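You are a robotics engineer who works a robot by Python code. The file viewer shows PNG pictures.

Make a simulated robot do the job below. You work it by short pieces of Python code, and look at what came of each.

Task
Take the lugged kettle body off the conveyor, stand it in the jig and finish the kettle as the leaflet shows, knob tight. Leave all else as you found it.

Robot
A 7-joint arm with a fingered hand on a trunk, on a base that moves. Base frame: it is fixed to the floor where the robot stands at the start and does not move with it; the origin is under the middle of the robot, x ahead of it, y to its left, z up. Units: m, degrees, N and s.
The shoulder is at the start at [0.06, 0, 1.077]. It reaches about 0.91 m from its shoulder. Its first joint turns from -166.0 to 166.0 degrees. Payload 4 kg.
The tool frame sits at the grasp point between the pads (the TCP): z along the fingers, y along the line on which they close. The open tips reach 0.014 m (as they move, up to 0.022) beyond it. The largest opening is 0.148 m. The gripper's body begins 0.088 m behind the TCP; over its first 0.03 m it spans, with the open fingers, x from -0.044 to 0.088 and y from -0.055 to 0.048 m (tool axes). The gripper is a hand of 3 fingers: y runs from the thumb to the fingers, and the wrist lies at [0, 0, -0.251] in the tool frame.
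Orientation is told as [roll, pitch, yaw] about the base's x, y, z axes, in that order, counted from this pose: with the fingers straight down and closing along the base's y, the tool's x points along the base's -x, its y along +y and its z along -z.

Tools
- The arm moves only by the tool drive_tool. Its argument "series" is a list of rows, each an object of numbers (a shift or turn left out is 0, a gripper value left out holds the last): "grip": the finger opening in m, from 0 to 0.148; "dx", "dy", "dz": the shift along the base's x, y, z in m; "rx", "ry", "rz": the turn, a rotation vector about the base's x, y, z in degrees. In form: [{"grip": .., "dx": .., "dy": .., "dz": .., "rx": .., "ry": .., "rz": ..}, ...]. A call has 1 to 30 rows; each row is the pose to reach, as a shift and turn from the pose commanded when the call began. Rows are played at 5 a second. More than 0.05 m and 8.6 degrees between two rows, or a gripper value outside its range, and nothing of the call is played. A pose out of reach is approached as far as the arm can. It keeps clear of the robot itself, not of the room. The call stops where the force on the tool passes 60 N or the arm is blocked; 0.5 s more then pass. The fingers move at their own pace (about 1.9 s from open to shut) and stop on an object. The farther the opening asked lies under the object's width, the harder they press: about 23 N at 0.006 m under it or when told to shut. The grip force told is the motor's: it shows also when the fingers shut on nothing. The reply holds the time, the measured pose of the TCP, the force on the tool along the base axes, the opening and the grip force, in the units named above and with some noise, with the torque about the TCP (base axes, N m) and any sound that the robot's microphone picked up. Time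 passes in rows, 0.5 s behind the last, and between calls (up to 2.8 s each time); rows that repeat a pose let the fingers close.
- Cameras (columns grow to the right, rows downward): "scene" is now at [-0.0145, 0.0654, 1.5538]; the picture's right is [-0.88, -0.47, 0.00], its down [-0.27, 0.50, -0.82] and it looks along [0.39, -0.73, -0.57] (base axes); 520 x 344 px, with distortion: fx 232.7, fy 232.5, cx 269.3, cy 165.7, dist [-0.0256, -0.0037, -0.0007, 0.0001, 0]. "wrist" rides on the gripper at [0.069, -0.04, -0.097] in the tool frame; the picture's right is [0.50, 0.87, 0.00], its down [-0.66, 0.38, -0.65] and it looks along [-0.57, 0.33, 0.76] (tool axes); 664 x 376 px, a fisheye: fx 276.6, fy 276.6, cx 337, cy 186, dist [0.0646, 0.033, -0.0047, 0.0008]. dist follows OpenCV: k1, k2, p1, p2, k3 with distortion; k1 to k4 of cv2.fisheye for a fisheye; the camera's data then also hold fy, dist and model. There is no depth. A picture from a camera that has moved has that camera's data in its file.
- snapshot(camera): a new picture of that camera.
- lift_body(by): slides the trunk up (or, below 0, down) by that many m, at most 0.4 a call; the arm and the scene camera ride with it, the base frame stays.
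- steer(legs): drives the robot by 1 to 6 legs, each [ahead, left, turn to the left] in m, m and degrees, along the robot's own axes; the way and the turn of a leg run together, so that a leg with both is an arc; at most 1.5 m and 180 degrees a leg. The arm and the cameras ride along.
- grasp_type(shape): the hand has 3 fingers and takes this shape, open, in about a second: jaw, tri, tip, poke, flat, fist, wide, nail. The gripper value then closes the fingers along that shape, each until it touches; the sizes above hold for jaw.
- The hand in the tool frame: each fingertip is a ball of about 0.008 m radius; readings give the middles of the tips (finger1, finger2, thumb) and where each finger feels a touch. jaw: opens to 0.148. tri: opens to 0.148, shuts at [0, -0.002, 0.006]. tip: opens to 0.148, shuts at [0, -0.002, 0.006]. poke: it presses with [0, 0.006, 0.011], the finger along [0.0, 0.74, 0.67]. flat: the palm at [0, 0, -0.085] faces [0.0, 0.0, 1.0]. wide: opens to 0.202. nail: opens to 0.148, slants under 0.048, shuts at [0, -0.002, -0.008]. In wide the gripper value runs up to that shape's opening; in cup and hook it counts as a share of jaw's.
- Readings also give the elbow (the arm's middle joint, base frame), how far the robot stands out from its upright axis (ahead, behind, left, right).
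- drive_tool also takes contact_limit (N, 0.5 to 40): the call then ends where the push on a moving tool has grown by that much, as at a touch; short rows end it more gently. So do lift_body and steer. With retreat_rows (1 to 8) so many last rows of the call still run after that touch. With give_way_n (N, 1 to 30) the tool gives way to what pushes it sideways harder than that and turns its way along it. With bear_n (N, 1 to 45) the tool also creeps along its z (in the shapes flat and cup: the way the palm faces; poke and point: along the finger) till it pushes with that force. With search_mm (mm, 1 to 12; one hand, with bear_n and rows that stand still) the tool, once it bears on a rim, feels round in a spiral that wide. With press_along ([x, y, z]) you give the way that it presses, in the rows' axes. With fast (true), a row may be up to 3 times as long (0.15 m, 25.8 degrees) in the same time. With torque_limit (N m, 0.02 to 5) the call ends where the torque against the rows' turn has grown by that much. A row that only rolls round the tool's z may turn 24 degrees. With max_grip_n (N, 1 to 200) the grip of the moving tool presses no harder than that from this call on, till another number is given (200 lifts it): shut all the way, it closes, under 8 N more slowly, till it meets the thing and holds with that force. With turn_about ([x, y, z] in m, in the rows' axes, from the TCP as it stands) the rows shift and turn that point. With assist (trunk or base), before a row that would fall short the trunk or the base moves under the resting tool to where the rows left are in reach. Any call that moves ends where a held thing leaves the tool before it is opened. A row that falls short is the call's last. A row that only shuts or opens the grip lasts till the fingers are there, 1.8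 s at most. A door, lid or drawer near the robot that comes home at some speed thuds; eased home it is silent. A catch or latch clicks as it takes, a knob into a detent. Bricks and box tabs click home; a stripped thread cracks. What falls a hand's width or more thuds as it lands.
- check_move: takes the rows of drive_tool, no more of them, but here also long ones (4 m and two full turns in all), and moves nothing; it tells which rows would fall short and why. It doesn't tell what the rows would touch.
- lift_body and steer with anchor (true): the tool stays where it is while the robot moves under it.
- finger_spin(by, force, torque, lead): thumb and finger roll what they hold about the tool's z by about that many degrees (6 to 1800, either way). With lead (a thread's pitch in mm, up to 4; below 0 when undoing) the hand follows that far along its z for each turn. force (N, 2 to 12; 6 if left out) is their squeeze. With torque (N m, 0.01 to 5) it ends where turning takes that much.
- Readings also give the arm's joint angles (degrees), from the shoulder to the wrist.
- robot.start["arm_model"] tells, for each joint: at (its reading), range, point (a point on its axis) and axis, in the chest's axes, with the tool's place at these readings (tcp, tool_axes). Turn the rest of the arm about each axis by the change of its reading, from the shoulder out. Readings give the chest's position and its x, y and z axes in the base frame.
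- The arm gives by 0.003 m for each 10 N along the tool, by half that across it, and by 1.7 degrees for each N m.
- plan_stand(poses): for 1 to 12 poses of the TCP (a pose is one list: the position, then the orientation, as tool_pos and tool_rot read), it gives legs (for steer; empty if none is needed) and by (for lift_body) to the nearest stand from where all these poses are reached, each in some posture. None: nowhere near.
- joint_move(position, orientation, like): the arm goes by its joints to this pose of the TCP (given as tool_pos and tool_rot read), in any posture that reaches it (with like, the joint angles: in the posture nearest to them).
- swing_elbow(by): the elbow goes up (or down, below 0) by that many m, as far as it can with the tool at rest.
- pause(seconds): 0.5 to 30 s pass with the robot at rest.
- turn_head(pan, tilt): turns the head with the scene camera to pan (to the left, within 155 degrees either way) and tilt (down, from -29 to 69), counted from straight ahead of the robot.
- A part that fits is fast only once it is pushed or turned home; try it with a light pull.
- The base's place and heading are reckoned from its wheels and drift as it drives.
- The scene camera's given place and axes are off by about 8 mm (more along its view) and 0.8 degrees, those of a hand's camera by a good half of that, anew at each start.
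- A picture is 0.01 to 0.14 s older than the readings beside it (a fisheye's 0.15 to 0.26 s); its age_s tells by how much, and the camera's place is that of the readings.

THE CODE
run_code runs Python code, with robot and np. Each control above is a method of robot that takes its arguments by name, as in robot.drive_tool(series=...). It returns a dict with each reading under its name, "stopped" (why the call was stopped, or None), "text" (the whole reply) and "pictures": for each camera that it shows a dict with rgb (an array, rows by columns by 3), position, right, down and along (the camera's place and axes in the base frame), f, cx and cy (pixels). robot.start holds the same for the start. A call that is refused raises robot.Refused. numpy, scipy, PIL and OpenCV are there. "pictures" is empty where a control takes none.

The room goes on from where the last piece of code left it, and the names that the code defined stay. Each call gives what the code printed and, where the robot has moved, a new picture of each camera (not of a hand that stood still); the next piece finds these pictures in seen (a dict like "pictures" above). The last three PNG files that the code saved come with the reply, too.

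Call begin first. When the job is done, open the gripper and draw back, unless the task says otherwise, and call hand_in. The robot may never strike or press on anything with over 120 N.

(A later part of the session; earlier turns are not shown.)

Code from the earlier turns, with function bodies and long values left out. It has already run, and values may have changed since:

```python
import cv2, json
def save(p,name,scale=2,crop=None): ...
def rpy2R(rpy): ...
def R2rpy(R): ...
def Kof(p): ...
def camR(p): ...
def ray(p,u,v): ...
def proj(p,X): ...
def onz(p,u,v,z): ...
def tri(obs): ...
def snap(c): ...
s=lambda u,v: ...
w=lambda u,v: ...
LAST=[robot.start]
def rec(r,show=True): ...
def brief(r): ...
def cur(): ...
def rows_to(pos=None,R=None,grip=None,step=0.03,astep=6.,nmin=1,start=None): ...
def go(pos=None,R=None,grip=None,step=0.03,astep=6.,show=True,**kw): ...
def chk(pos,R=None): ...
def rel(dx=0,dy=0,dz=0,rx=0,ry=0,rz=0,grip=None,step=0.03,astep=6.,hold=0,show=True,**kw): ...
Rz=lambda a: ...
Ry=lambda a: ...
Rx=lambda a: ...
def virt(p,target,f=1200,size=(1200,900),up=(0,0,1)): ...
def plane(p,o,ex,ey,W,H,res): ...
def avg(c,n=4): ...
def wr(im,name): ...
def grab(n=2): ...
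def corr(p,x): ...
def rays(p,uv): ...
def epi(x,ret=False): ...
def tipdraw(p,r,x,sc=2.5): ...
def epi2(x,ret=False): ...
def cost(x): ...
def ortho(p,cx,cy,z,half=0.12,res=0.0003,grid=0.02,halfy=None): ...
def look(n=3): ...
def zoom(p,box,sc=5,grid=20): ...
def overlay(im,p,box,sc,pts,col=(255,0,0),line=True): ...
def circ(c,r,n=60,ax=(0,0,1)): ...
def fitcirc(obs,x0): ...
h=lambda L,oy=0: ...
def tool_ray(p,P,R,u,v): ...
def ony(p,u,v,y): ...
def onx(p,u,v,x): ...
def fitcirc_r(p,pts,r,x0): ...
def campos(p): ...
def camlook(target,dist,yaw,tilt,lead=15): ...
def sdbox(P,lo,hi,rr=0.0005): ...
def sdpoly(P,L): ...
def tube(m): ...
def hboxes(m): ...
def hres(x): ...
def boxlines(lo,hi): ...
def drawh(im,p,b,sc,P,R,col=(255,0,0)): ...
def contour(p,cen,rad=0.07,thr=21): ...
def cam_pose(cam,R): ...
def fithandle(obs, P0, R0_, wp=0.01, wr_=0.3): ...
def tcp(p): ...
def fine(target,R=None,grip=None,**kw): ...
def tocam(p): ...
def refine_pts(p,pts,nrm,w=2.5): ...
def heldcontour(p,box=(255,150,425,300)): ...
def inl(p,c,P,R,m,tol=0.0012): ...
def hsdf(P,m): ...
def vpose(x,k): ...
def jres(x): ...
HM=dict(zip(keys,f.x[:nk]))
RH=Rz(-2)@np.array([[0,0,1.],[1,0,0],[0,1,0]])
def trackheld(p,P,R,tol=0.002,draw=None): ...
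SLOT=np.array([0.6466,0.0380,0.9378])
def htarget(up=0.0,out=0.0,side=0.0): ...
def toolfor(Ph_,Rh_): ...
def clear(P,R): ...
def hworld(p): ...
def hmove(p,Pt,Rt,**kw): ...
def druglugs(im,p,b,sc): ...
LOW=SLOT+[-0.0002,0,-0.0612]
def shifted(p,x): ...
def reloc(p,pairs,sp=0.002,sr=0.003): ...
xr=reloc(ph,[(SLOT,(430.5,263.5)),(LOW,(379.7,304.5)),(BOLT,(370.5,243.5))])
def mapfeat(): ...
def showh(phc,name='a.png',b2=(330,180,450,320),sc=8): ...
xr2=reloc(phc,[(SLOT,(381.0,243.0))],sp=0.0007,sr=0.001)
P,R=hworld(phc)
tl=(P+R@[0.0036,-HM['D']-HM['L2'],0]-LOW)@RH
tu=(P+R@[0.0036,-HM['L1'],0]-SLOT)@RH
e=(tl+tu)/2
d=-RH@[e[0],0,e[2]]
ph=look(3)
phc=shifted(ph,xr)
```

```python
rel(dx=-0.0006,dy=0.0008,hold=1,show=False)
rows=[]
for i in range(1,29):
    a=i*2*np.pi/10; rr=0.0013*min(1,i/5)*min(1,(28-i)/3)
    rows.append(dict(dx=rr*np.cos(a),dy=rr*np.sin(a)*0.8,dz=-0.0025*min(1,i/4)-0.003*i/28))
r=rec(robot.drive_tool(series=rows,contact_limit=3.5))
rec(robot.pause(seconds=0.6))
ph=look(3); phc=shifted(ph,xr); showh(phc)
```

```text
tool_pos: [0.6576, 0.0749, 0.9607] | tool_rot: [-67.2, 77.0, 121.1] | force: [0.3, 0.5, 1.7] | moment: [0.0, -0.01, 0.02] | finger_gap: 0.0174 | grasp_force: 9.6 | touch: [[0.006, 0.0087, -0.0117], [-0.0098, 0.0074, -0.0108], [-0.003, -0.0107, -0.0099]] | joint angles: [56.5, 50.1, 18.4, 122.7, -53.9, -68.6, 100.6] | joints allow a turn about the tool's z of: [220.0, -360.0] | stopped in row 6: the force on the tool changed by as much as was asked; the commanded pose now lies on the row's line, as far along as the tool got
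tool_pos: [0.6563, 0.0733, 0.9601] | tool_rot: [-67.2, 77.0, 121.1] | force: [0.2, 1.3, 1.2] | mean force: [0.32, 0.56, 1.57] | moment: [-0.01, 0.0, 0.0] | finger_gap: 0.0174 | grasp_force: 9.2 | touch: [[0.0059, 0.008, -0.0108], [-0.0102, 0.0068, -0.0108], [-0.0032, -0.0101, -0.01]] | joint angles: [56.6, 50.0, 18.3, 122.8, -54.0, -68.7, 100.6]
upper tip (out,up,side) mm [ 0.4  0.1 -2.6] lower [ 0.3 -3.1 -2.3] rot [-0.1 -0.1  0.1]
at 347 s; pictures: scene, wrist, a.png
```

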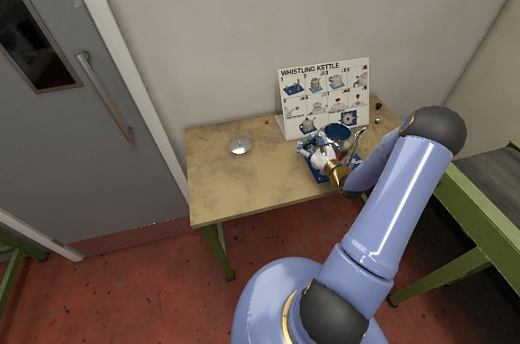

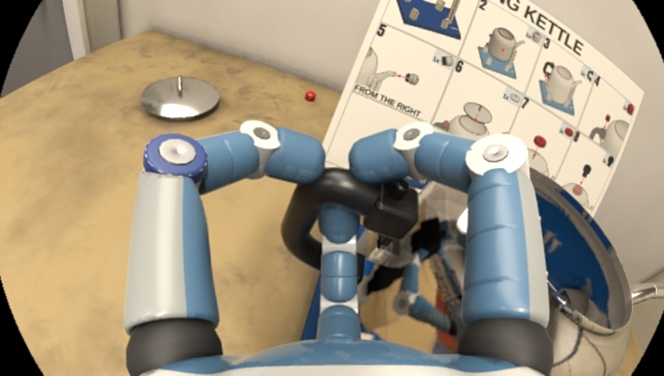

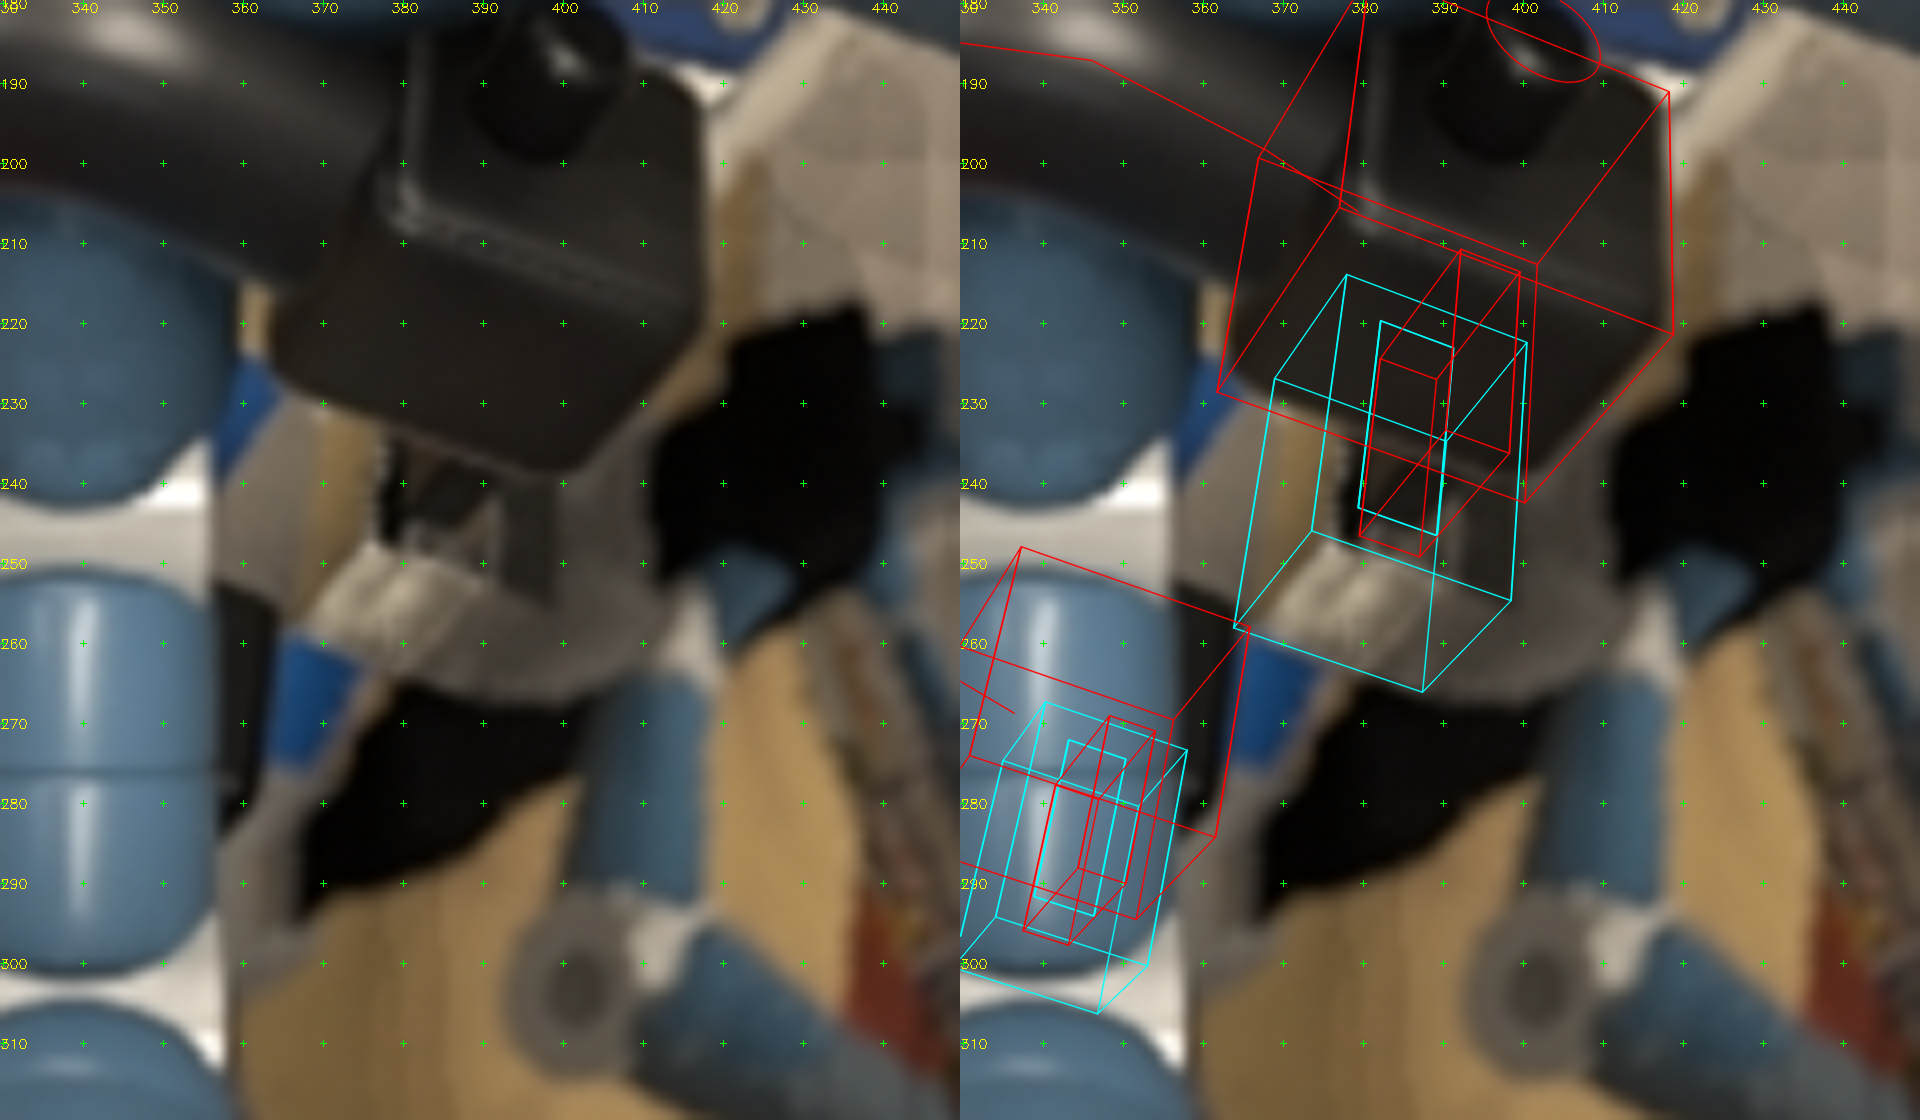

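```python
T=[ph]
r=rel(dz=0.0018,hold=3); T.append(look(3))
r=rel(dy=0.0025,step=0.001,hold=3); T.append(look(3))
b3=(345,205,425,305)
wr(np.hstack([zoom(p,b3,8,10) for p in T]),'a.png')
for p in T: print(campos(p).round(4))
```

```text
tool_pos: [0.656, 0.0729, 0.9625] | tool_rot: [-67.2, 77.0, 121.1] | force: [-0.5, -0.6, 0.7] | mean force: [-0.23, 0.07, -0.19] | moment: [0.02, -0.02, -0.01] | finger_gap: 0.0172 | grasp_force: 9.0 | touch: [[0.0058, 0.0083, -0.0114], [-0.0103, 0.0073, -0.0106], [-0.0024, -0.01, -0.0107]] | joint angles: [56.6, 49.9, 18.4, 122.9, -54.0, -68.6, 100.7] | joints allow a turn about the tool's z of: [220.0, -360.0]
tool_pos: [0.6556, 0.0765, 0.9609] | tool_rot: [-67.2, 77.0, 121.1] | force: [0.6, -0.6, -0.9] | mean force: [0.24, 0.06, -0.71] | moment: [0.03, -0.03, 0.01] | finger_gap: 0.0172 | grasp_force: 8.7 | touch: [[0.0057, 0.0082, -0.0112], [-0.0102, 0.0066, -0.011], [-0.0035, -0.0103, -0.0094]] | joint angles: [56.4, 49.8, 18.5, 123.2, -53.6, -68.7, 100.3] | joints allow a turn about the tool's z of: [220.0, -360.0]
[0.6562 0.0738 0.9595]
[0.6568 0.0736 0.9618]
[0.6557 0.077  0.9622]
at 350 s; pictures: scene, wrist, a.png
```

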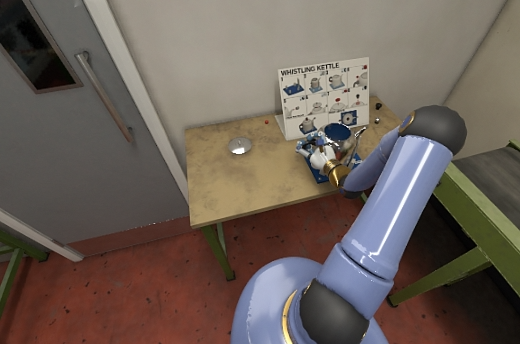

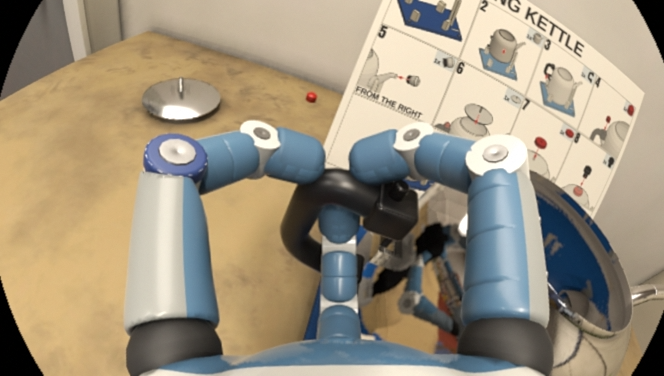

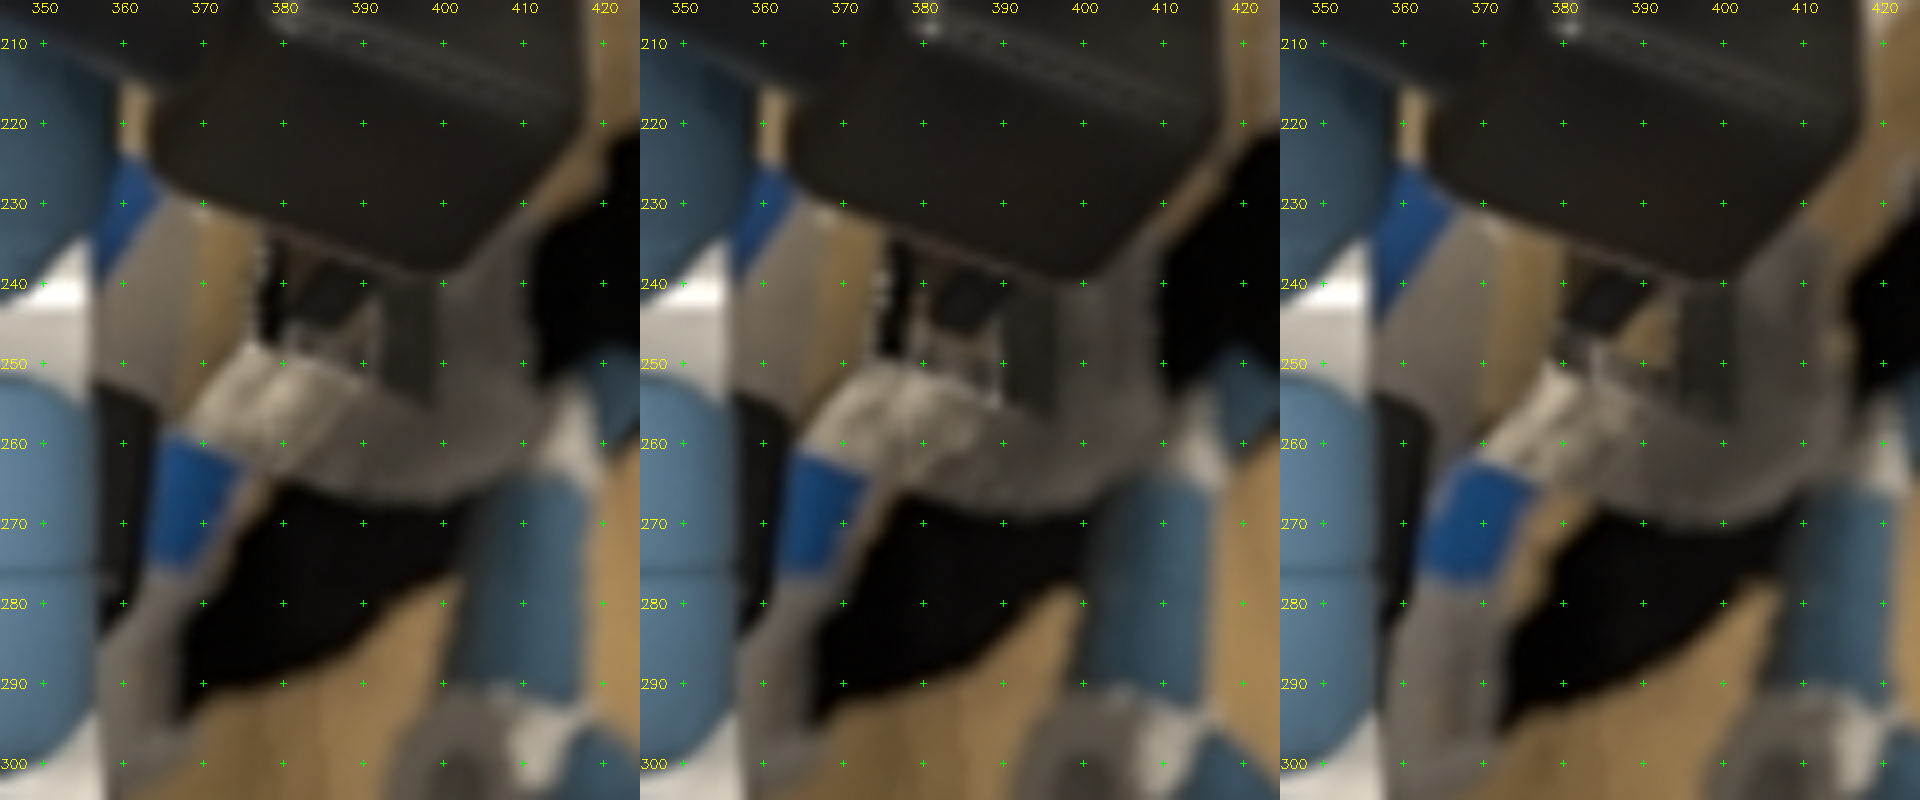

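```python
def g32(p): return p['rgb'].astype(np.float32).mean(2)
def track(p,ref,box,rng=10):
    x0,y0,x1,y1=box; up=lambda a:cv2.resize(a,None,fx=4,fy=4,interpolation=cv2.INTER_CUBIC)
    t=up(g32(ref)[y0:y1,x0:x1]); s=up(g32(p)[y0-rng:y1+rng,x0-rng:x1+rng])
    m=cv2.matchTemplate(s,t,cv2.TM_CCOEFF_NORMED); _,mx,_,loc=cv2.minMaxLoc(m); return np.array(loc)/4-rng,mx
LB=(366,249,392,266)
def lugpx(p):
    d,m=track(p,T[1],LB); return np.array([374.5,249.5])+d,round(m,2)
print([lugpx(p) for p in T])
phc=shifted(T[1],xr); Xc=SLOT+RH@[0.0053,0,-0.0103]
Jl=np.array([proj(shifted(phc,np.r_[np.eye(3)[i]*0.001,0,0,0]),Xc)[0]-proj(phc,Xc)[0] for i in range(3)]).T; print(Jl.round(2))
rel(dz=0.0015,hold=1,show=False)
def servo(zc,goal=(375.0,249.0),n=4):
    for it in range(n):
        p=look(2); uv,m=lugpx(p); z=(campos(p)[2]+p['tool'][0][2])/2
        g=np.array(goal)+Jl[:,2]*(zc-0.9605)*1000
        e=np.linalg.solve(Jl[:,:2],g-uv); print(uv,m,g.round(1),'z',z.round(4),'err mm',e.round(2))
        if np.abs(e).max()<0.3 or it==n-1: break
        rel(dx=e[0]/1000*0.9,dy=e[1]/1000*0.9,hold=1,show=False)
    return p
p=servo(0.9633)
wr(zoom(p,b3,8,10),'a.png')
```

```text
[(array([376.75, 247.5 ]), 0.93), (array([374.5, 249.5]), 1.0), (array([379.5 , 250.75]), 0.85)]
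[[-0.19  1.94 -0.84]
 [ 1.74  0.62  1.05]]
[378.25 252.25] 0.84 [372.7 251.9] z 0.963 err mm [ 0.81 -2.81]
[373.25 253.  ] 0.94 [372.7 251.9] z 0.9628 err mm [-0.49 -0.35]
[373.5  252.75] 0.93 [372.7 251.9] z 0.9628 err mm [-0.31 -0.46]
[372.75 250.5 ] 0.92 [372.7 251.9] z 0.9627 err mm [0.81 0.03]
at 354 s; pictures: scene, wrist, a.png
```

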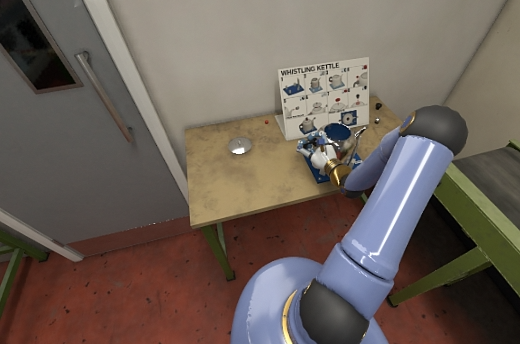

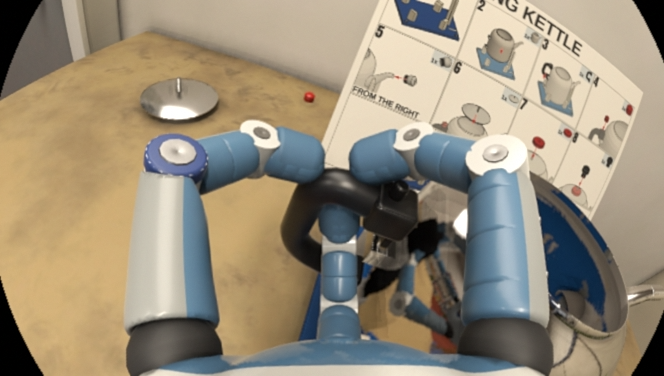

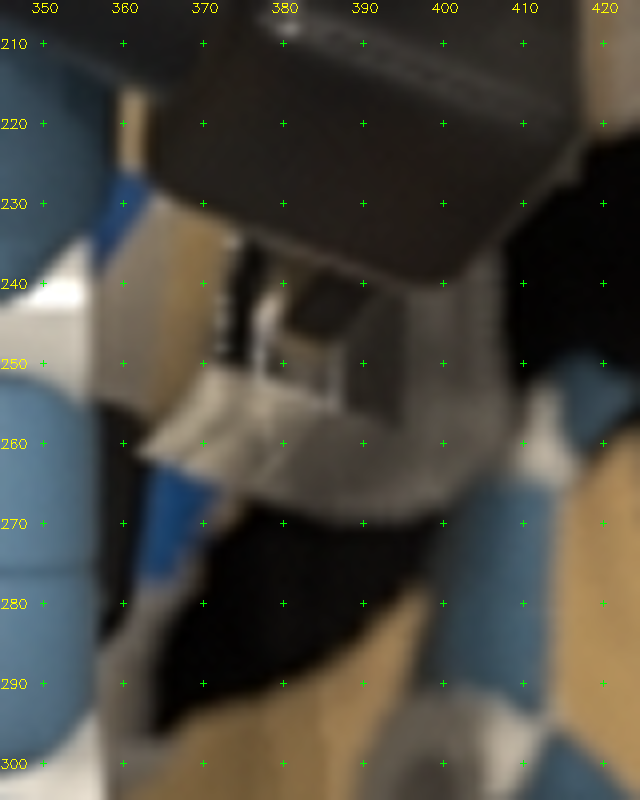

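```python
def wiggle(dz,dx=0,dy=0,amp=0.0005,n=24,per=6,lim=3.5):
    rows=[]
    for i in range(1,n+1):
        a=i*2*np.pi/per; rr=amp*min(1,i/3)*min(1,(n-i)/2); t=min(1,i/3)
        rows.append(dict(dx=dx*t+rr*np.cos(a),dy=dy*t+rr*np.sin(a),dz=dz*i/n))
    r=rec(robot.drive_tool(series=rows,contact_limit=lim),False); print(r['stopped'])
    r=rec(robot.pause(seconds=0.8),False); p=look(2); print('F',r['mean force'],'cam',campos(p).round(4),r['tool_pos'],lugpx(p),r['finger_gap']); return p
p=wiggle(-0.007,dx=0.0005,dy=0.0002)
wr(zoom(p,b3,8,10),'a.png')
```

```text
None
F [0.63, 0.24, 0.75] cam [0.6571 0.0725 0.9568] [0.6569, 0.0719, 0.956] (array([377.5, 245.5]), 0.87) 0.0179
at 360 s; pictures: scene, wrist, a.png
```

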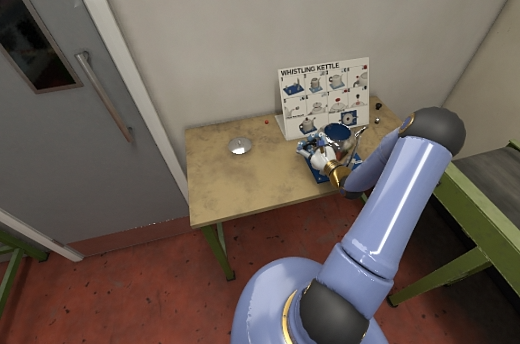

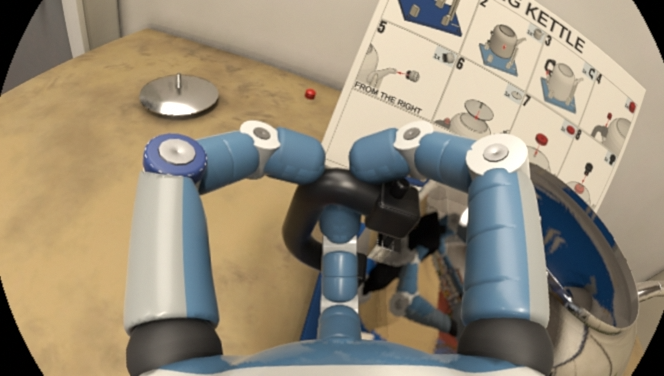

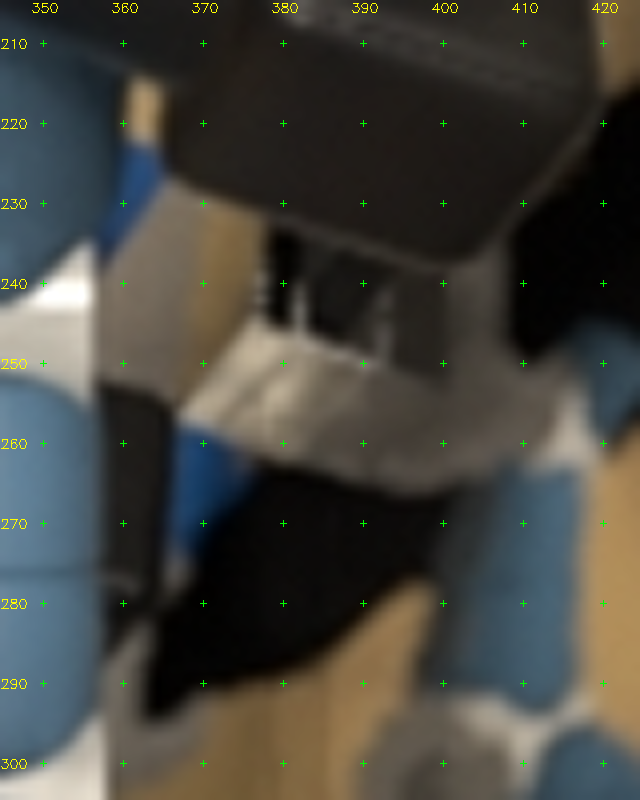

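```python
T=T[:3]+[p]
p=wiggle(-0.004,dx=0.0005,dy=0.0002,n=18,lim=3); T.append(p)
wr(np.hstack([zoom(q,b3,8,10) for q in T[-2:]]),'a.png')
```

```text
stopped in row 12: the force on the tool changed by as much as was asked; the commanded pose now lies on the row's line, as far along as the tool got
F [-0.01, -0.52, -0.72] cam [0.6582 0.0712 0.9539] [0.6583, 0.0723, 0.9531] (array([378.75, 246.  ]), 0.84) 0.0172
at 364 s; pictures: scene, wrist, a.png
```

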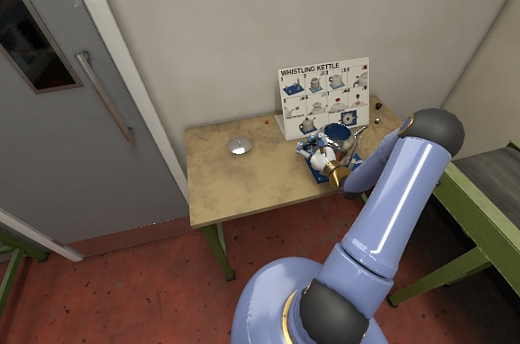

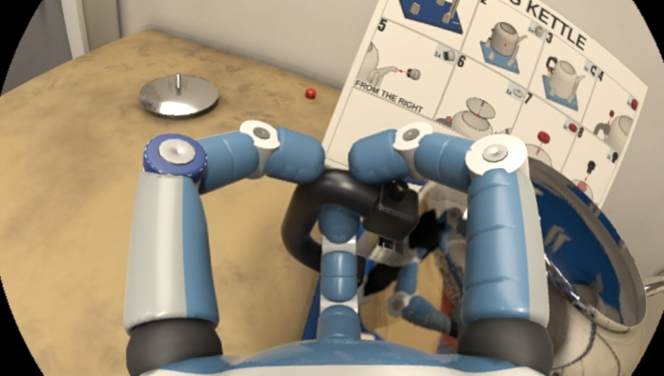

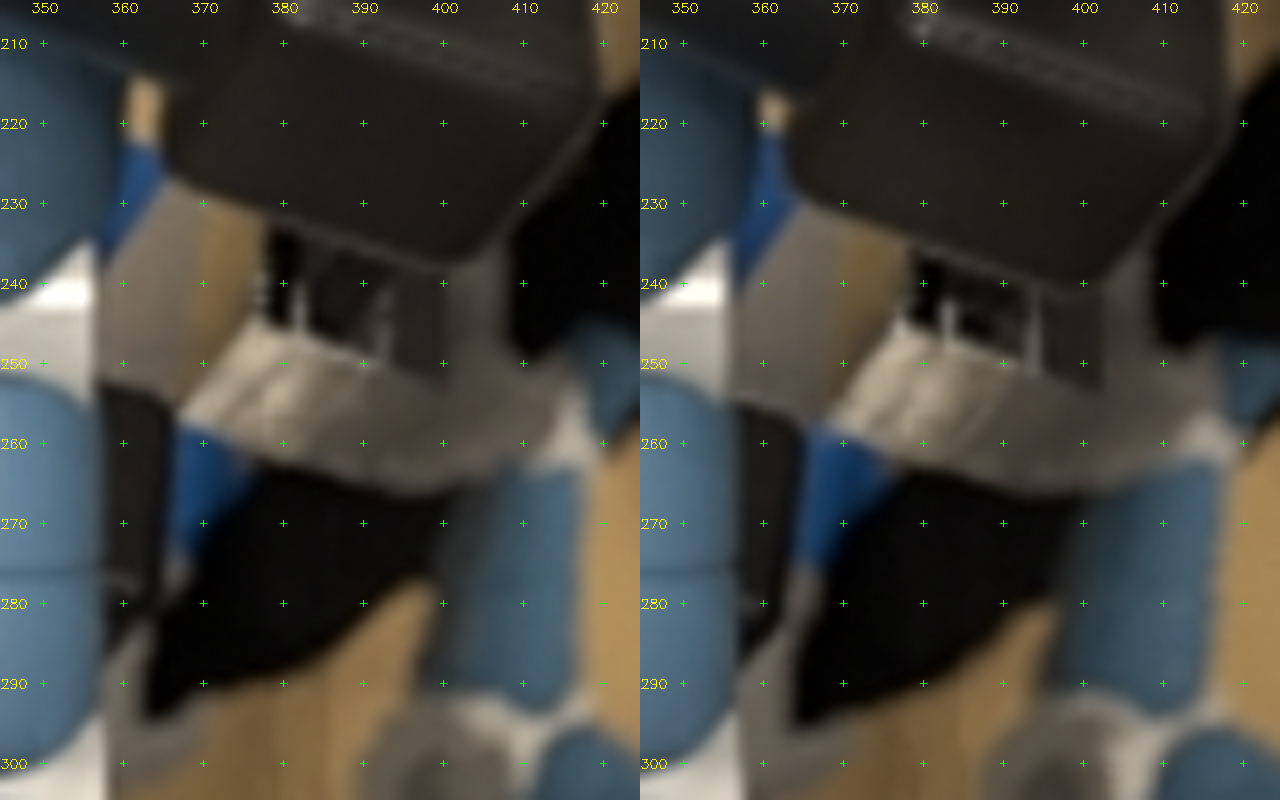

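```python
p=wiggle(-0.006,amp=0.0003,n=18,lim=4); T.append(p)
wr(np.hstack([zoom(q,b3,8,10) for q in T[-2:]]),'a.png'); print(LAST[0]['text'])
```

```text
None
F [-0.04, 0.31, 0.25] cam [0.6578 0.0716 0.9486] [0.6569, 0.0723, 0.947] (array([382.25, 241.25]), 0.79) 0.0172
time: 369.5
tool_pos: [0.6569, 0.0723, 0.947]
tool_rot: [-68.4, 76.8, 119.8]
force: [1.1, 0.6, 0.1]
mean force: [0.48, 0.3, 0.07]
moment: [-0.03, 0.05, -0.03]
finger_gap: 0.0172
grasp_force: 8.8
shape: nail
fingertips: [[0.0116, 0.0074, -0.0098], [-0.014, 0.0072, -0.0097], [-0.0001, -0.0151, -0.0103]]
touch: [[0.0061, 0.0067, -0.0117], [-0.0096, 0.0058, -0.0112], [-0.0028, -0.01, -0.0112]]
joint angles: [56.5, 52.5, 18.1, 121.5, -54.4, -69.3, 99.9]
elbow: [0.3005, 0.0308, 1.2767]
trunk travel left (down, up): [-0.533, 0.057]
robot x, y, heading: [0.0697, 0.2665, 0.0]
stands out: [0.591, 0.294, 0.317, 0.315]
chest position: [0.0731, 0.2679, 1.0983]
chest axes: [[1.0, 0.0001, 0.0], [-0.0001, 1.0, 0.0], [0.0, 0.0, 1.0]]
head pan, tilt: [-18.0, 50.0]
at 370 s; pictures: scene, wrist, a.png
```

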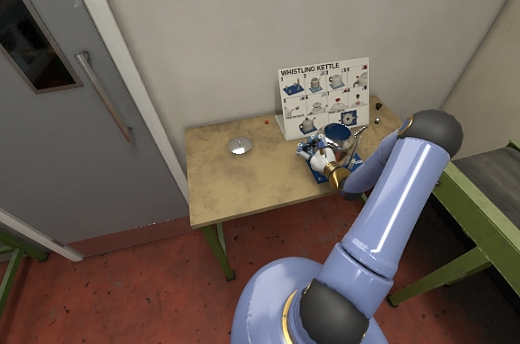

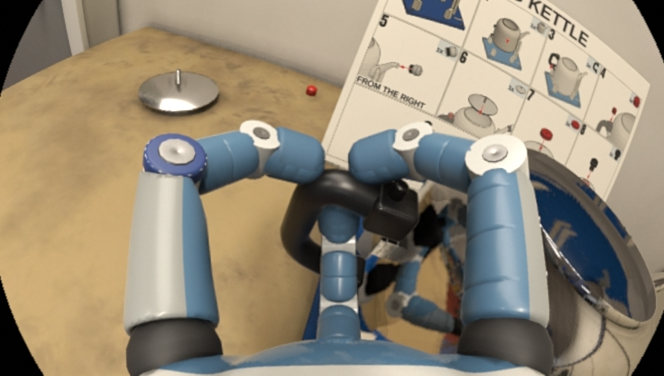

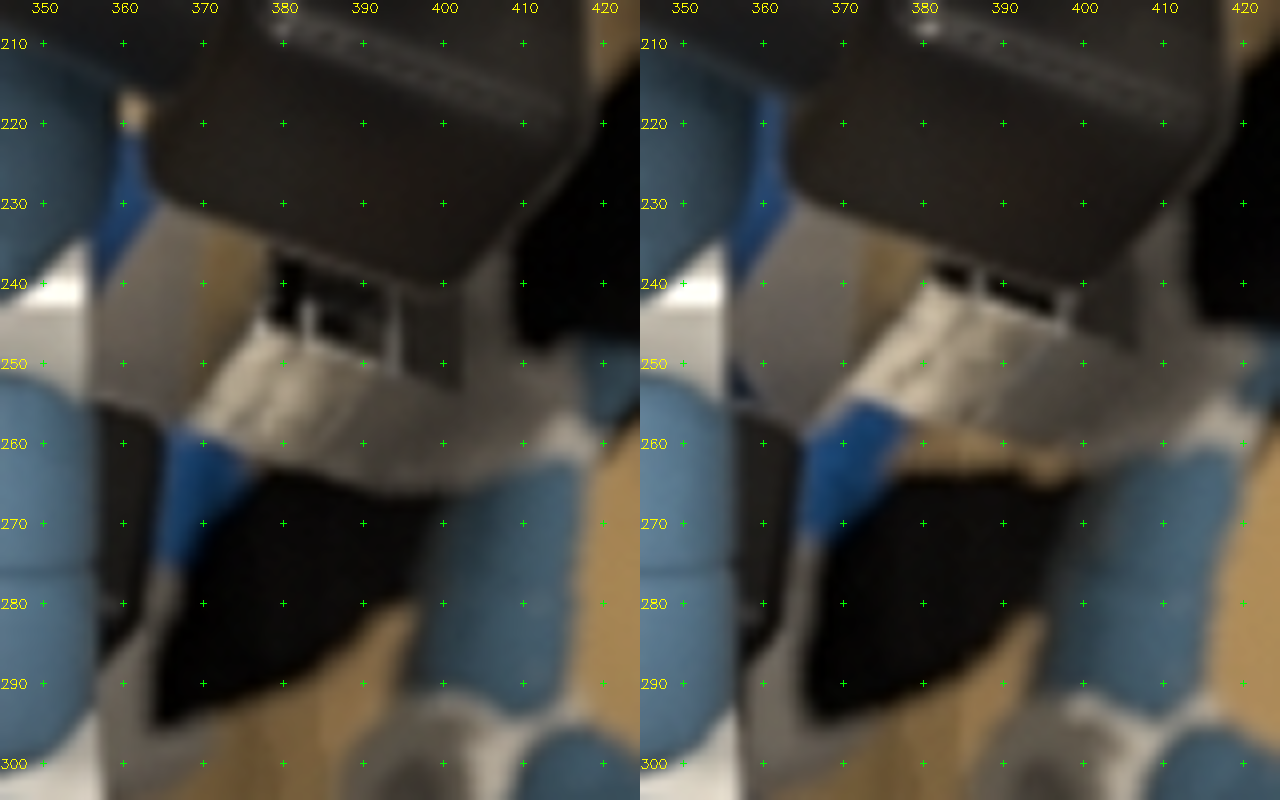

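```python
r=rel(dz=-0.006,step=0.0005,contact_limit=4)
rec(robot.pause(seconds=0.8)); p=look(2); T.append(p); print(lugpx(p),campos(p))
wr(np.hstack([zoom(q,b3,8,10) for q in T[-2:]]),'a.png')
```

```text
tool_pos: [0.6571, 0.0722, 0.9466] | tool_rot: [-68.4, 76.8, 119.8] | force: [0.0, 0.7, 1.3] | moment: [-0.02, 0.06, 0.0] | finger_gap: 0.0172 | grasp_force: 9.0 | touch: [[0.0066, 0.0074, -0.0121], [-0.009, 0.0064, -0.0111], [-0.003, -0.0116, -0.0109]] | joint angles: [56.5, 52.5, 18.2, 121.5, -54.4, -69.2, 99.9] | joints allow a turn about the tool's z of: [220.0, -360.0] | stopped in row 5: the force on the tool changed by as much as was asked; the commanded pose now lies on the row's line, as far along as the tool got
tool_pos: [0.6571, 0.0721, 0.9466] | tool_rot: [-68.4, 76.8, 119.8] | force: [0.3, -0.3, 0.8] | mean force: [0.29, -0.28, 1.54] | moment: [-0.03, 0.02, -0.01] | finger_gap: 0.0179 | grasp_force: 8.8 | touch: [[0.0068, 0.0071, -0.0118], [-0.0085, 0.0065, -0.0116], [-0.0031, -0.0107, -0.0107]] | joint angles: [56.5, 52.5, 18.2, 121.5, -54.4, -69.3, 99.9]
(array([381.5 , 241.75]), 0.79) [0.65795861 0.07167619 0.94834425]
at 372 s; pictures: scene, wrist, a.png
```

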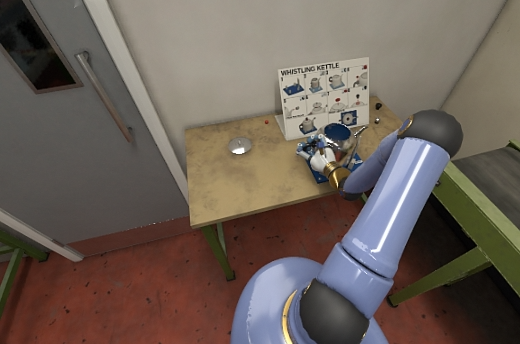

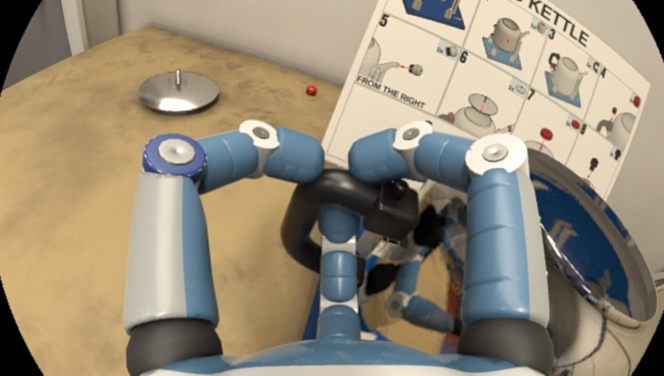

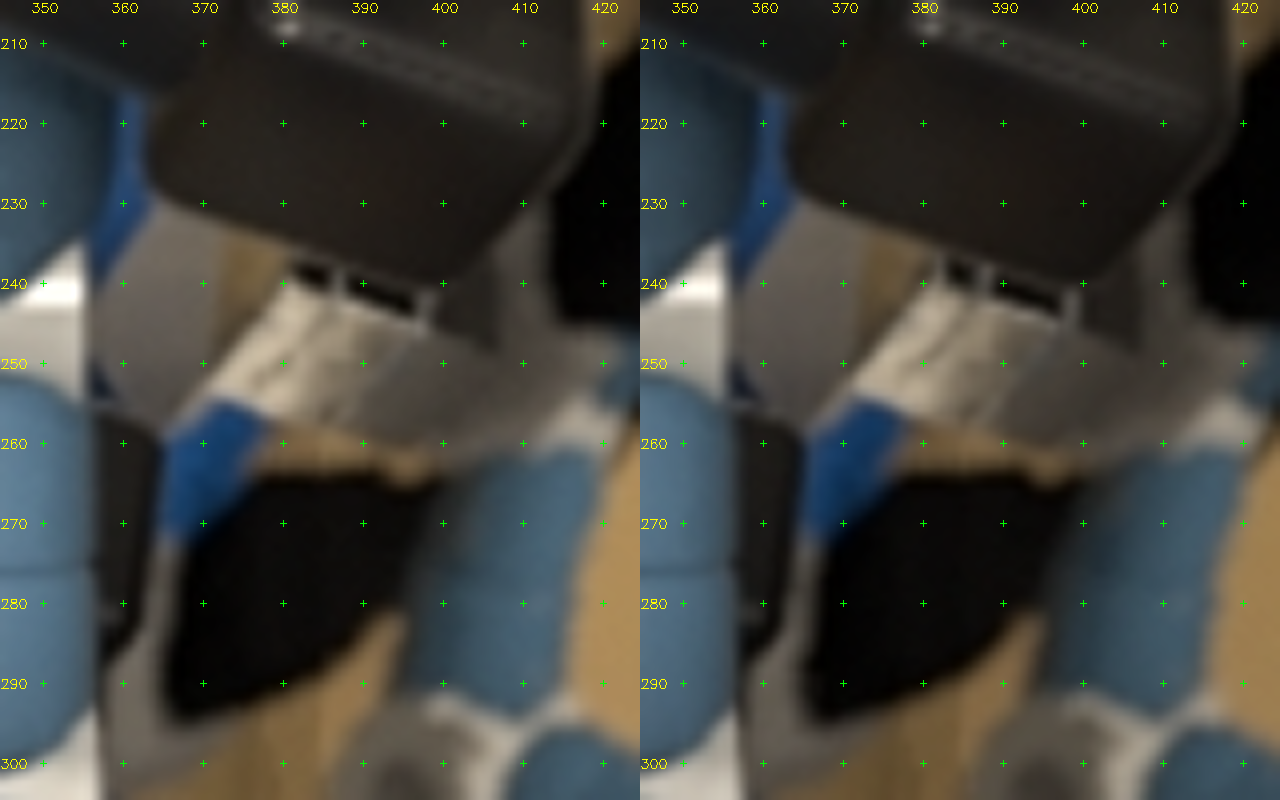

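```python
r=rel(dz=-0.003,step=0.0005,hold=3)
p=look(2); T.append(p); print(lugpx(p),campos(p))
wr(np.hstack([zoom(q,b3,8,10) for q in T[-2:]]),'a.png')
```

```text
tool_pos: [0.6573, 0.0725, 0.9461] | tool_rot: [-68.8, 76.8, 119.4] | force: [-0.1, 2.3, 6.8] | mean force: [0.56, 2.61, 7.7] | moment: [0.03, 0.12, 0.0] | finger_gap: 0.0177 | grasp_force: 9.4 | touch: [[0.0062, 0.0074, -0.0121], [-0.0095, 0.0051, -0.0113], [-0.0033, -0.0117, -0.0109]] | joint angles: [56.4, 52.9, 18.2, 121.3, -54.4, -69.4, 99.7] | joints allow a turn about the tool's z of: [220.0, -360.0]
(array([383.25, 240.25]), 0.79) [0.65845652 0.07301643 0.94561445]
at 375 s; pictures: scene, wrist, a.png
```

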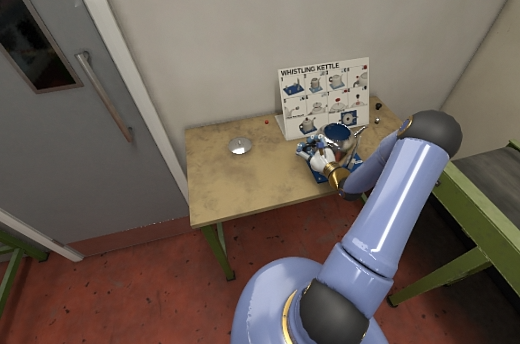

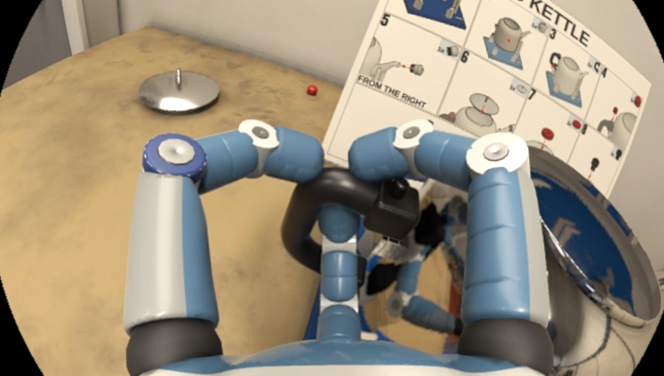

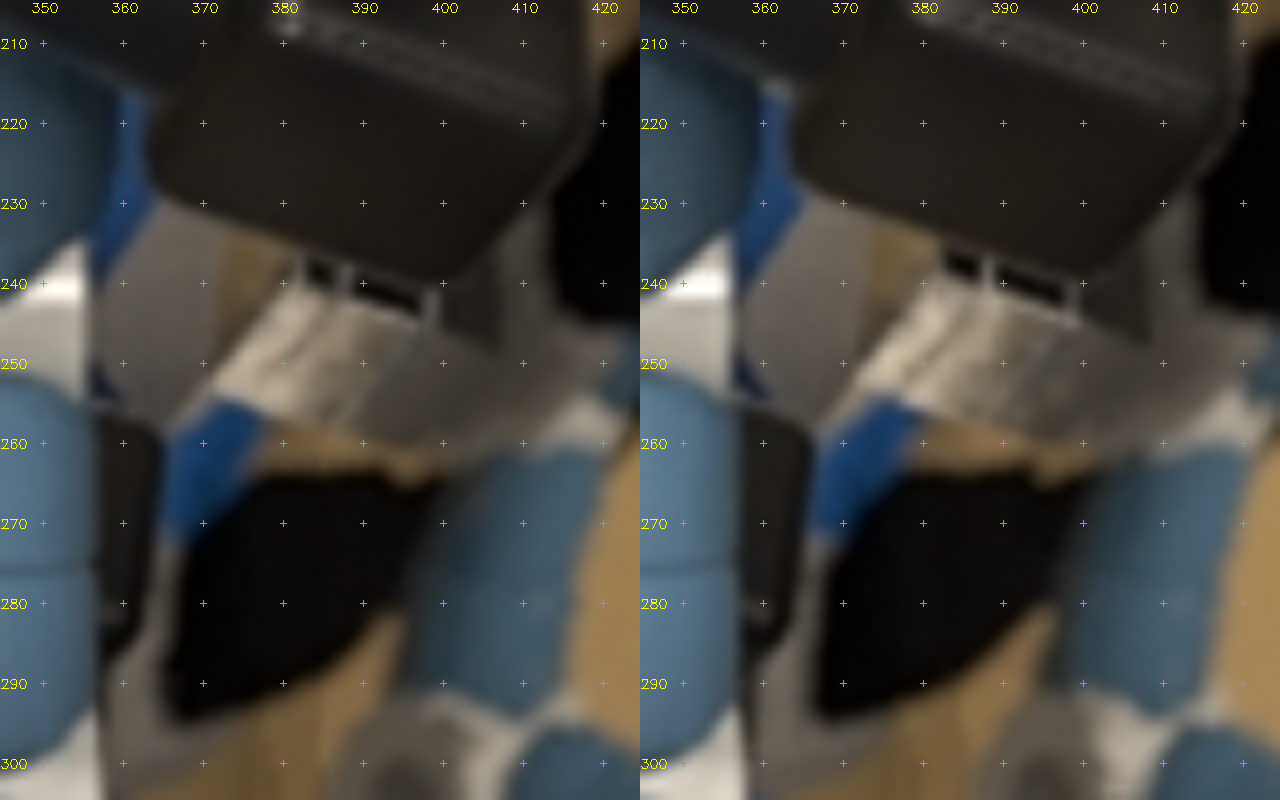

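```python
r=rel(dz=0.004,step=0.001,hold=3)
r=rel(dz=0.003,step=0.0005,hold=3,contact_limit=3)
p=look(2); T.append(p); print(lugpx(p),campos(p))
wr(np.hstack([zoom(q,b3,8,10) for q in T[-2:]]),'a.png')
```

```text
tool_pos: [0.658, 0.0721, 0.949] | tool_rot: [-68.3, 76.8, 119.8] | force: [0.2, -0.6, -1.3] | mean force: [0.27, 0.08, -0.77] | moment: [0.03, 0.02, 0.0] | finger_gap: 0.0176 | grasp_force: 9.1 | touch: [[0.0063, 0.0082, -0.012], [-0.0092, 0.0063, -0.0105], [-0.0033, -0.0097, -0.0113]] | joint angles: [56.5, 52.4, 18.2, 121.6, -54.3, -69.2, 99.9] | joints allow a turn about the tool's z of: [220.0, -360.0]
tool_pos: [0.6584, 0.071, 0.9525] | tool_rot: [-68.6, 76.8, 119.7] | force: [-0.1, -1.1, -1.9] | mean force: [-0.32, -1.13, -1.89] | moment: [-0.05, 0.0, -0.01] | finger_gap: 0.0169 | grasp_force: 8.9 | touch: [[0.0056, 0.0078, -0.0116], [-0.0098, 0.0056, -0.0111], [-0.0029, -0.01, -0.0107]] | joint angles: [56.6, 51.8, 18.3, 121.7, -54.4, -69.0, 100.4] | joints allow a turn about the tool's z of: [220.0, -360.0]
(array([381.5 , 243.25]), 0.78) [0.6587139  0.07147581 0.95180723]
at 379 s; pictures: scene, wrist, a.png
```

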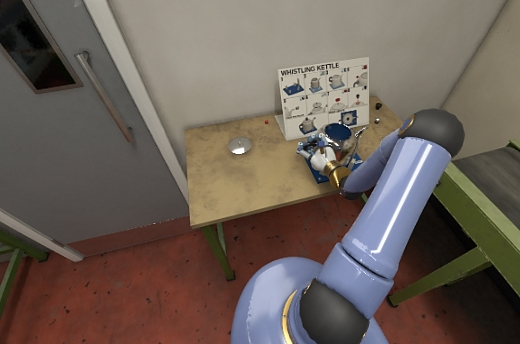

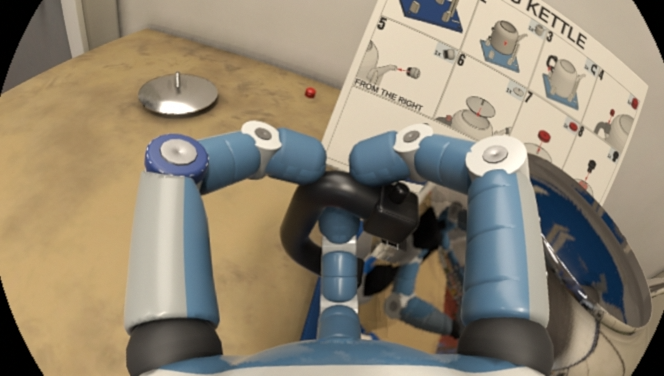

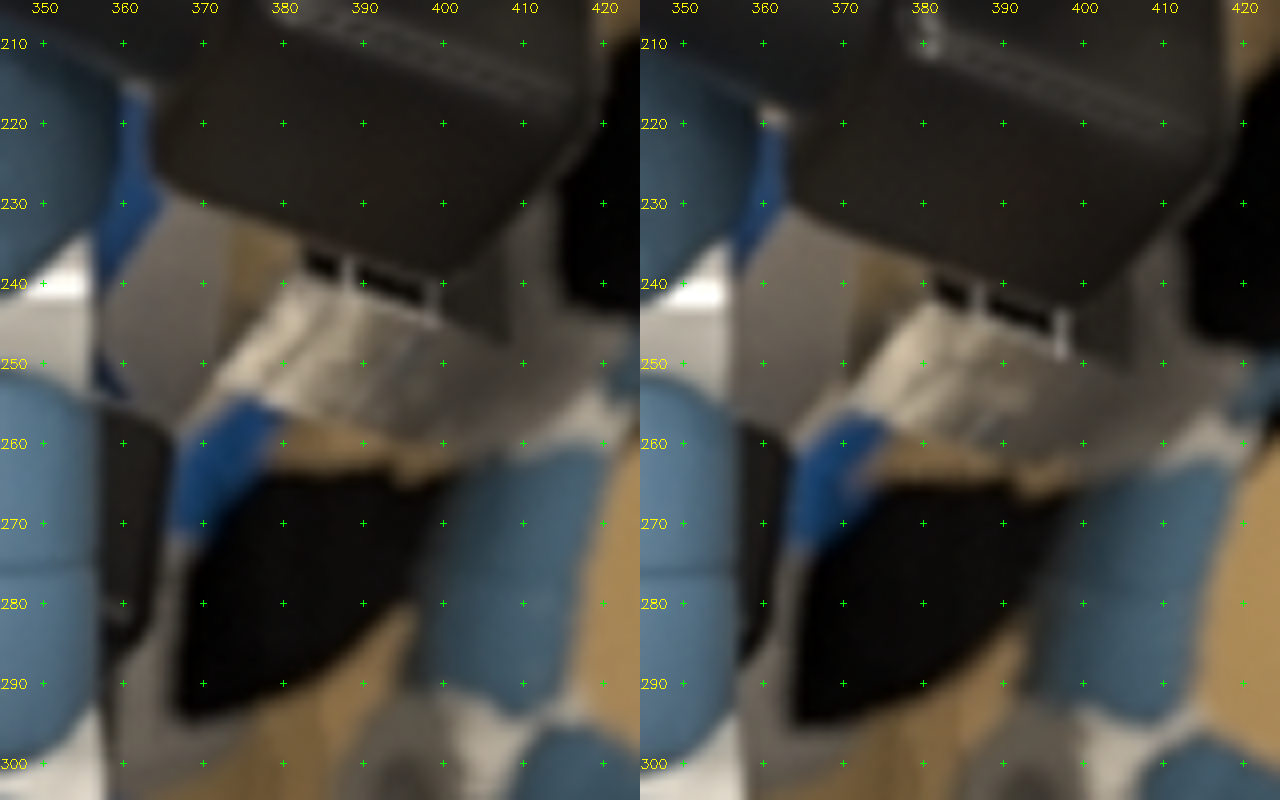

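```python
rel(dz=-0.004,dy=0.0005,step=0.001,hold=2)
rel(grip=0.034,hold=5,max_grip_n=200)
zt=cur()[1][:,2]
rel(*(-zt*0.03),step=0.005,contact_limit=3)
rel(dx=-0.02,dy=0.03,step=0.01,show=False)
rel(grip=0.1,hold=5,show=False)
rel(dz=-0.025,dy=-0.01,step=0.01)
p=look(3); V1=p
wr(zoom(p,(260,130,480,340),6,10),'a.png')
```

```text
tool_pos: [0.6565, 0.0722, 0.9484] | tool_rot: [-68.6, 76.8, 119.7] | force: [0.0, 1.3, 1.0] | mean force: [0.62, 1.52, 1.5] | moment: [0.0, -0.01, 0.0] | finger_gap: 0.0169 | grasp_force: 8.3 | touch: [[0.006, 0.0081, -0.0124], [-0.0105, 0.0059, -0.0107], [-0.0031, -0.0104, -0.0111]] | joint angles: [56.5, 52.5, 18.3, 121.6, -54.2, -69.3, 99.8] | joints allow a turn about the tool's z of: [220.0, -360.0]
tool_pos: [0.6563, 0.0718, 0.9481] | tool_rot: [-68.7, 76.8, 119.7] | force: [-0.1, 0.1, -0.3] | mean force: [-0.04, 0.27, 0.4] | moment: [-0.02, 0.01, 0.02] | finger_gap: 0.033 | grasp_force: 0.1 | joint angles: [56.5, 52.5, 18.3, 121.6, -54.3, -69.3, 99.8] | joints allow a turn about the tool's z of: [220.0, -360.0]
tool_pos: [0.6284, 0.0676, 0.9498] | tool_rot: [-68.6, 76.7, 119.7] | force: [0.0, -0.3, -0.2] | moment: [0.0, 0.01, 0.0] | finger_gap: 0.033 | grasp_force: 0.1 | joint angles: [59.4, 51.0, 16.8, 125.6, -57.2, -71.8, 99.2] | joints allow a turn about the tool's z of: [230.0, -320.0]
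tool_pos: [0.6085, 0.0892, 0.9243] | tool_rot: [-68.9, 76.7, 119.3] | force: [-0.1, 0.0, -1.3] | moment: [-0.02, -0.01, 0.01] | finger_gap: 0.0977 | grasp_force: 0.0 | joint angles: [59.3, 55.0, 16.1, 128.9, -56.9, -75.7, 92.9] | joints allow a turn about the tool's z of: [210.0, -310.0]
at 389 s; pictures: scene, wrist, a.png
```

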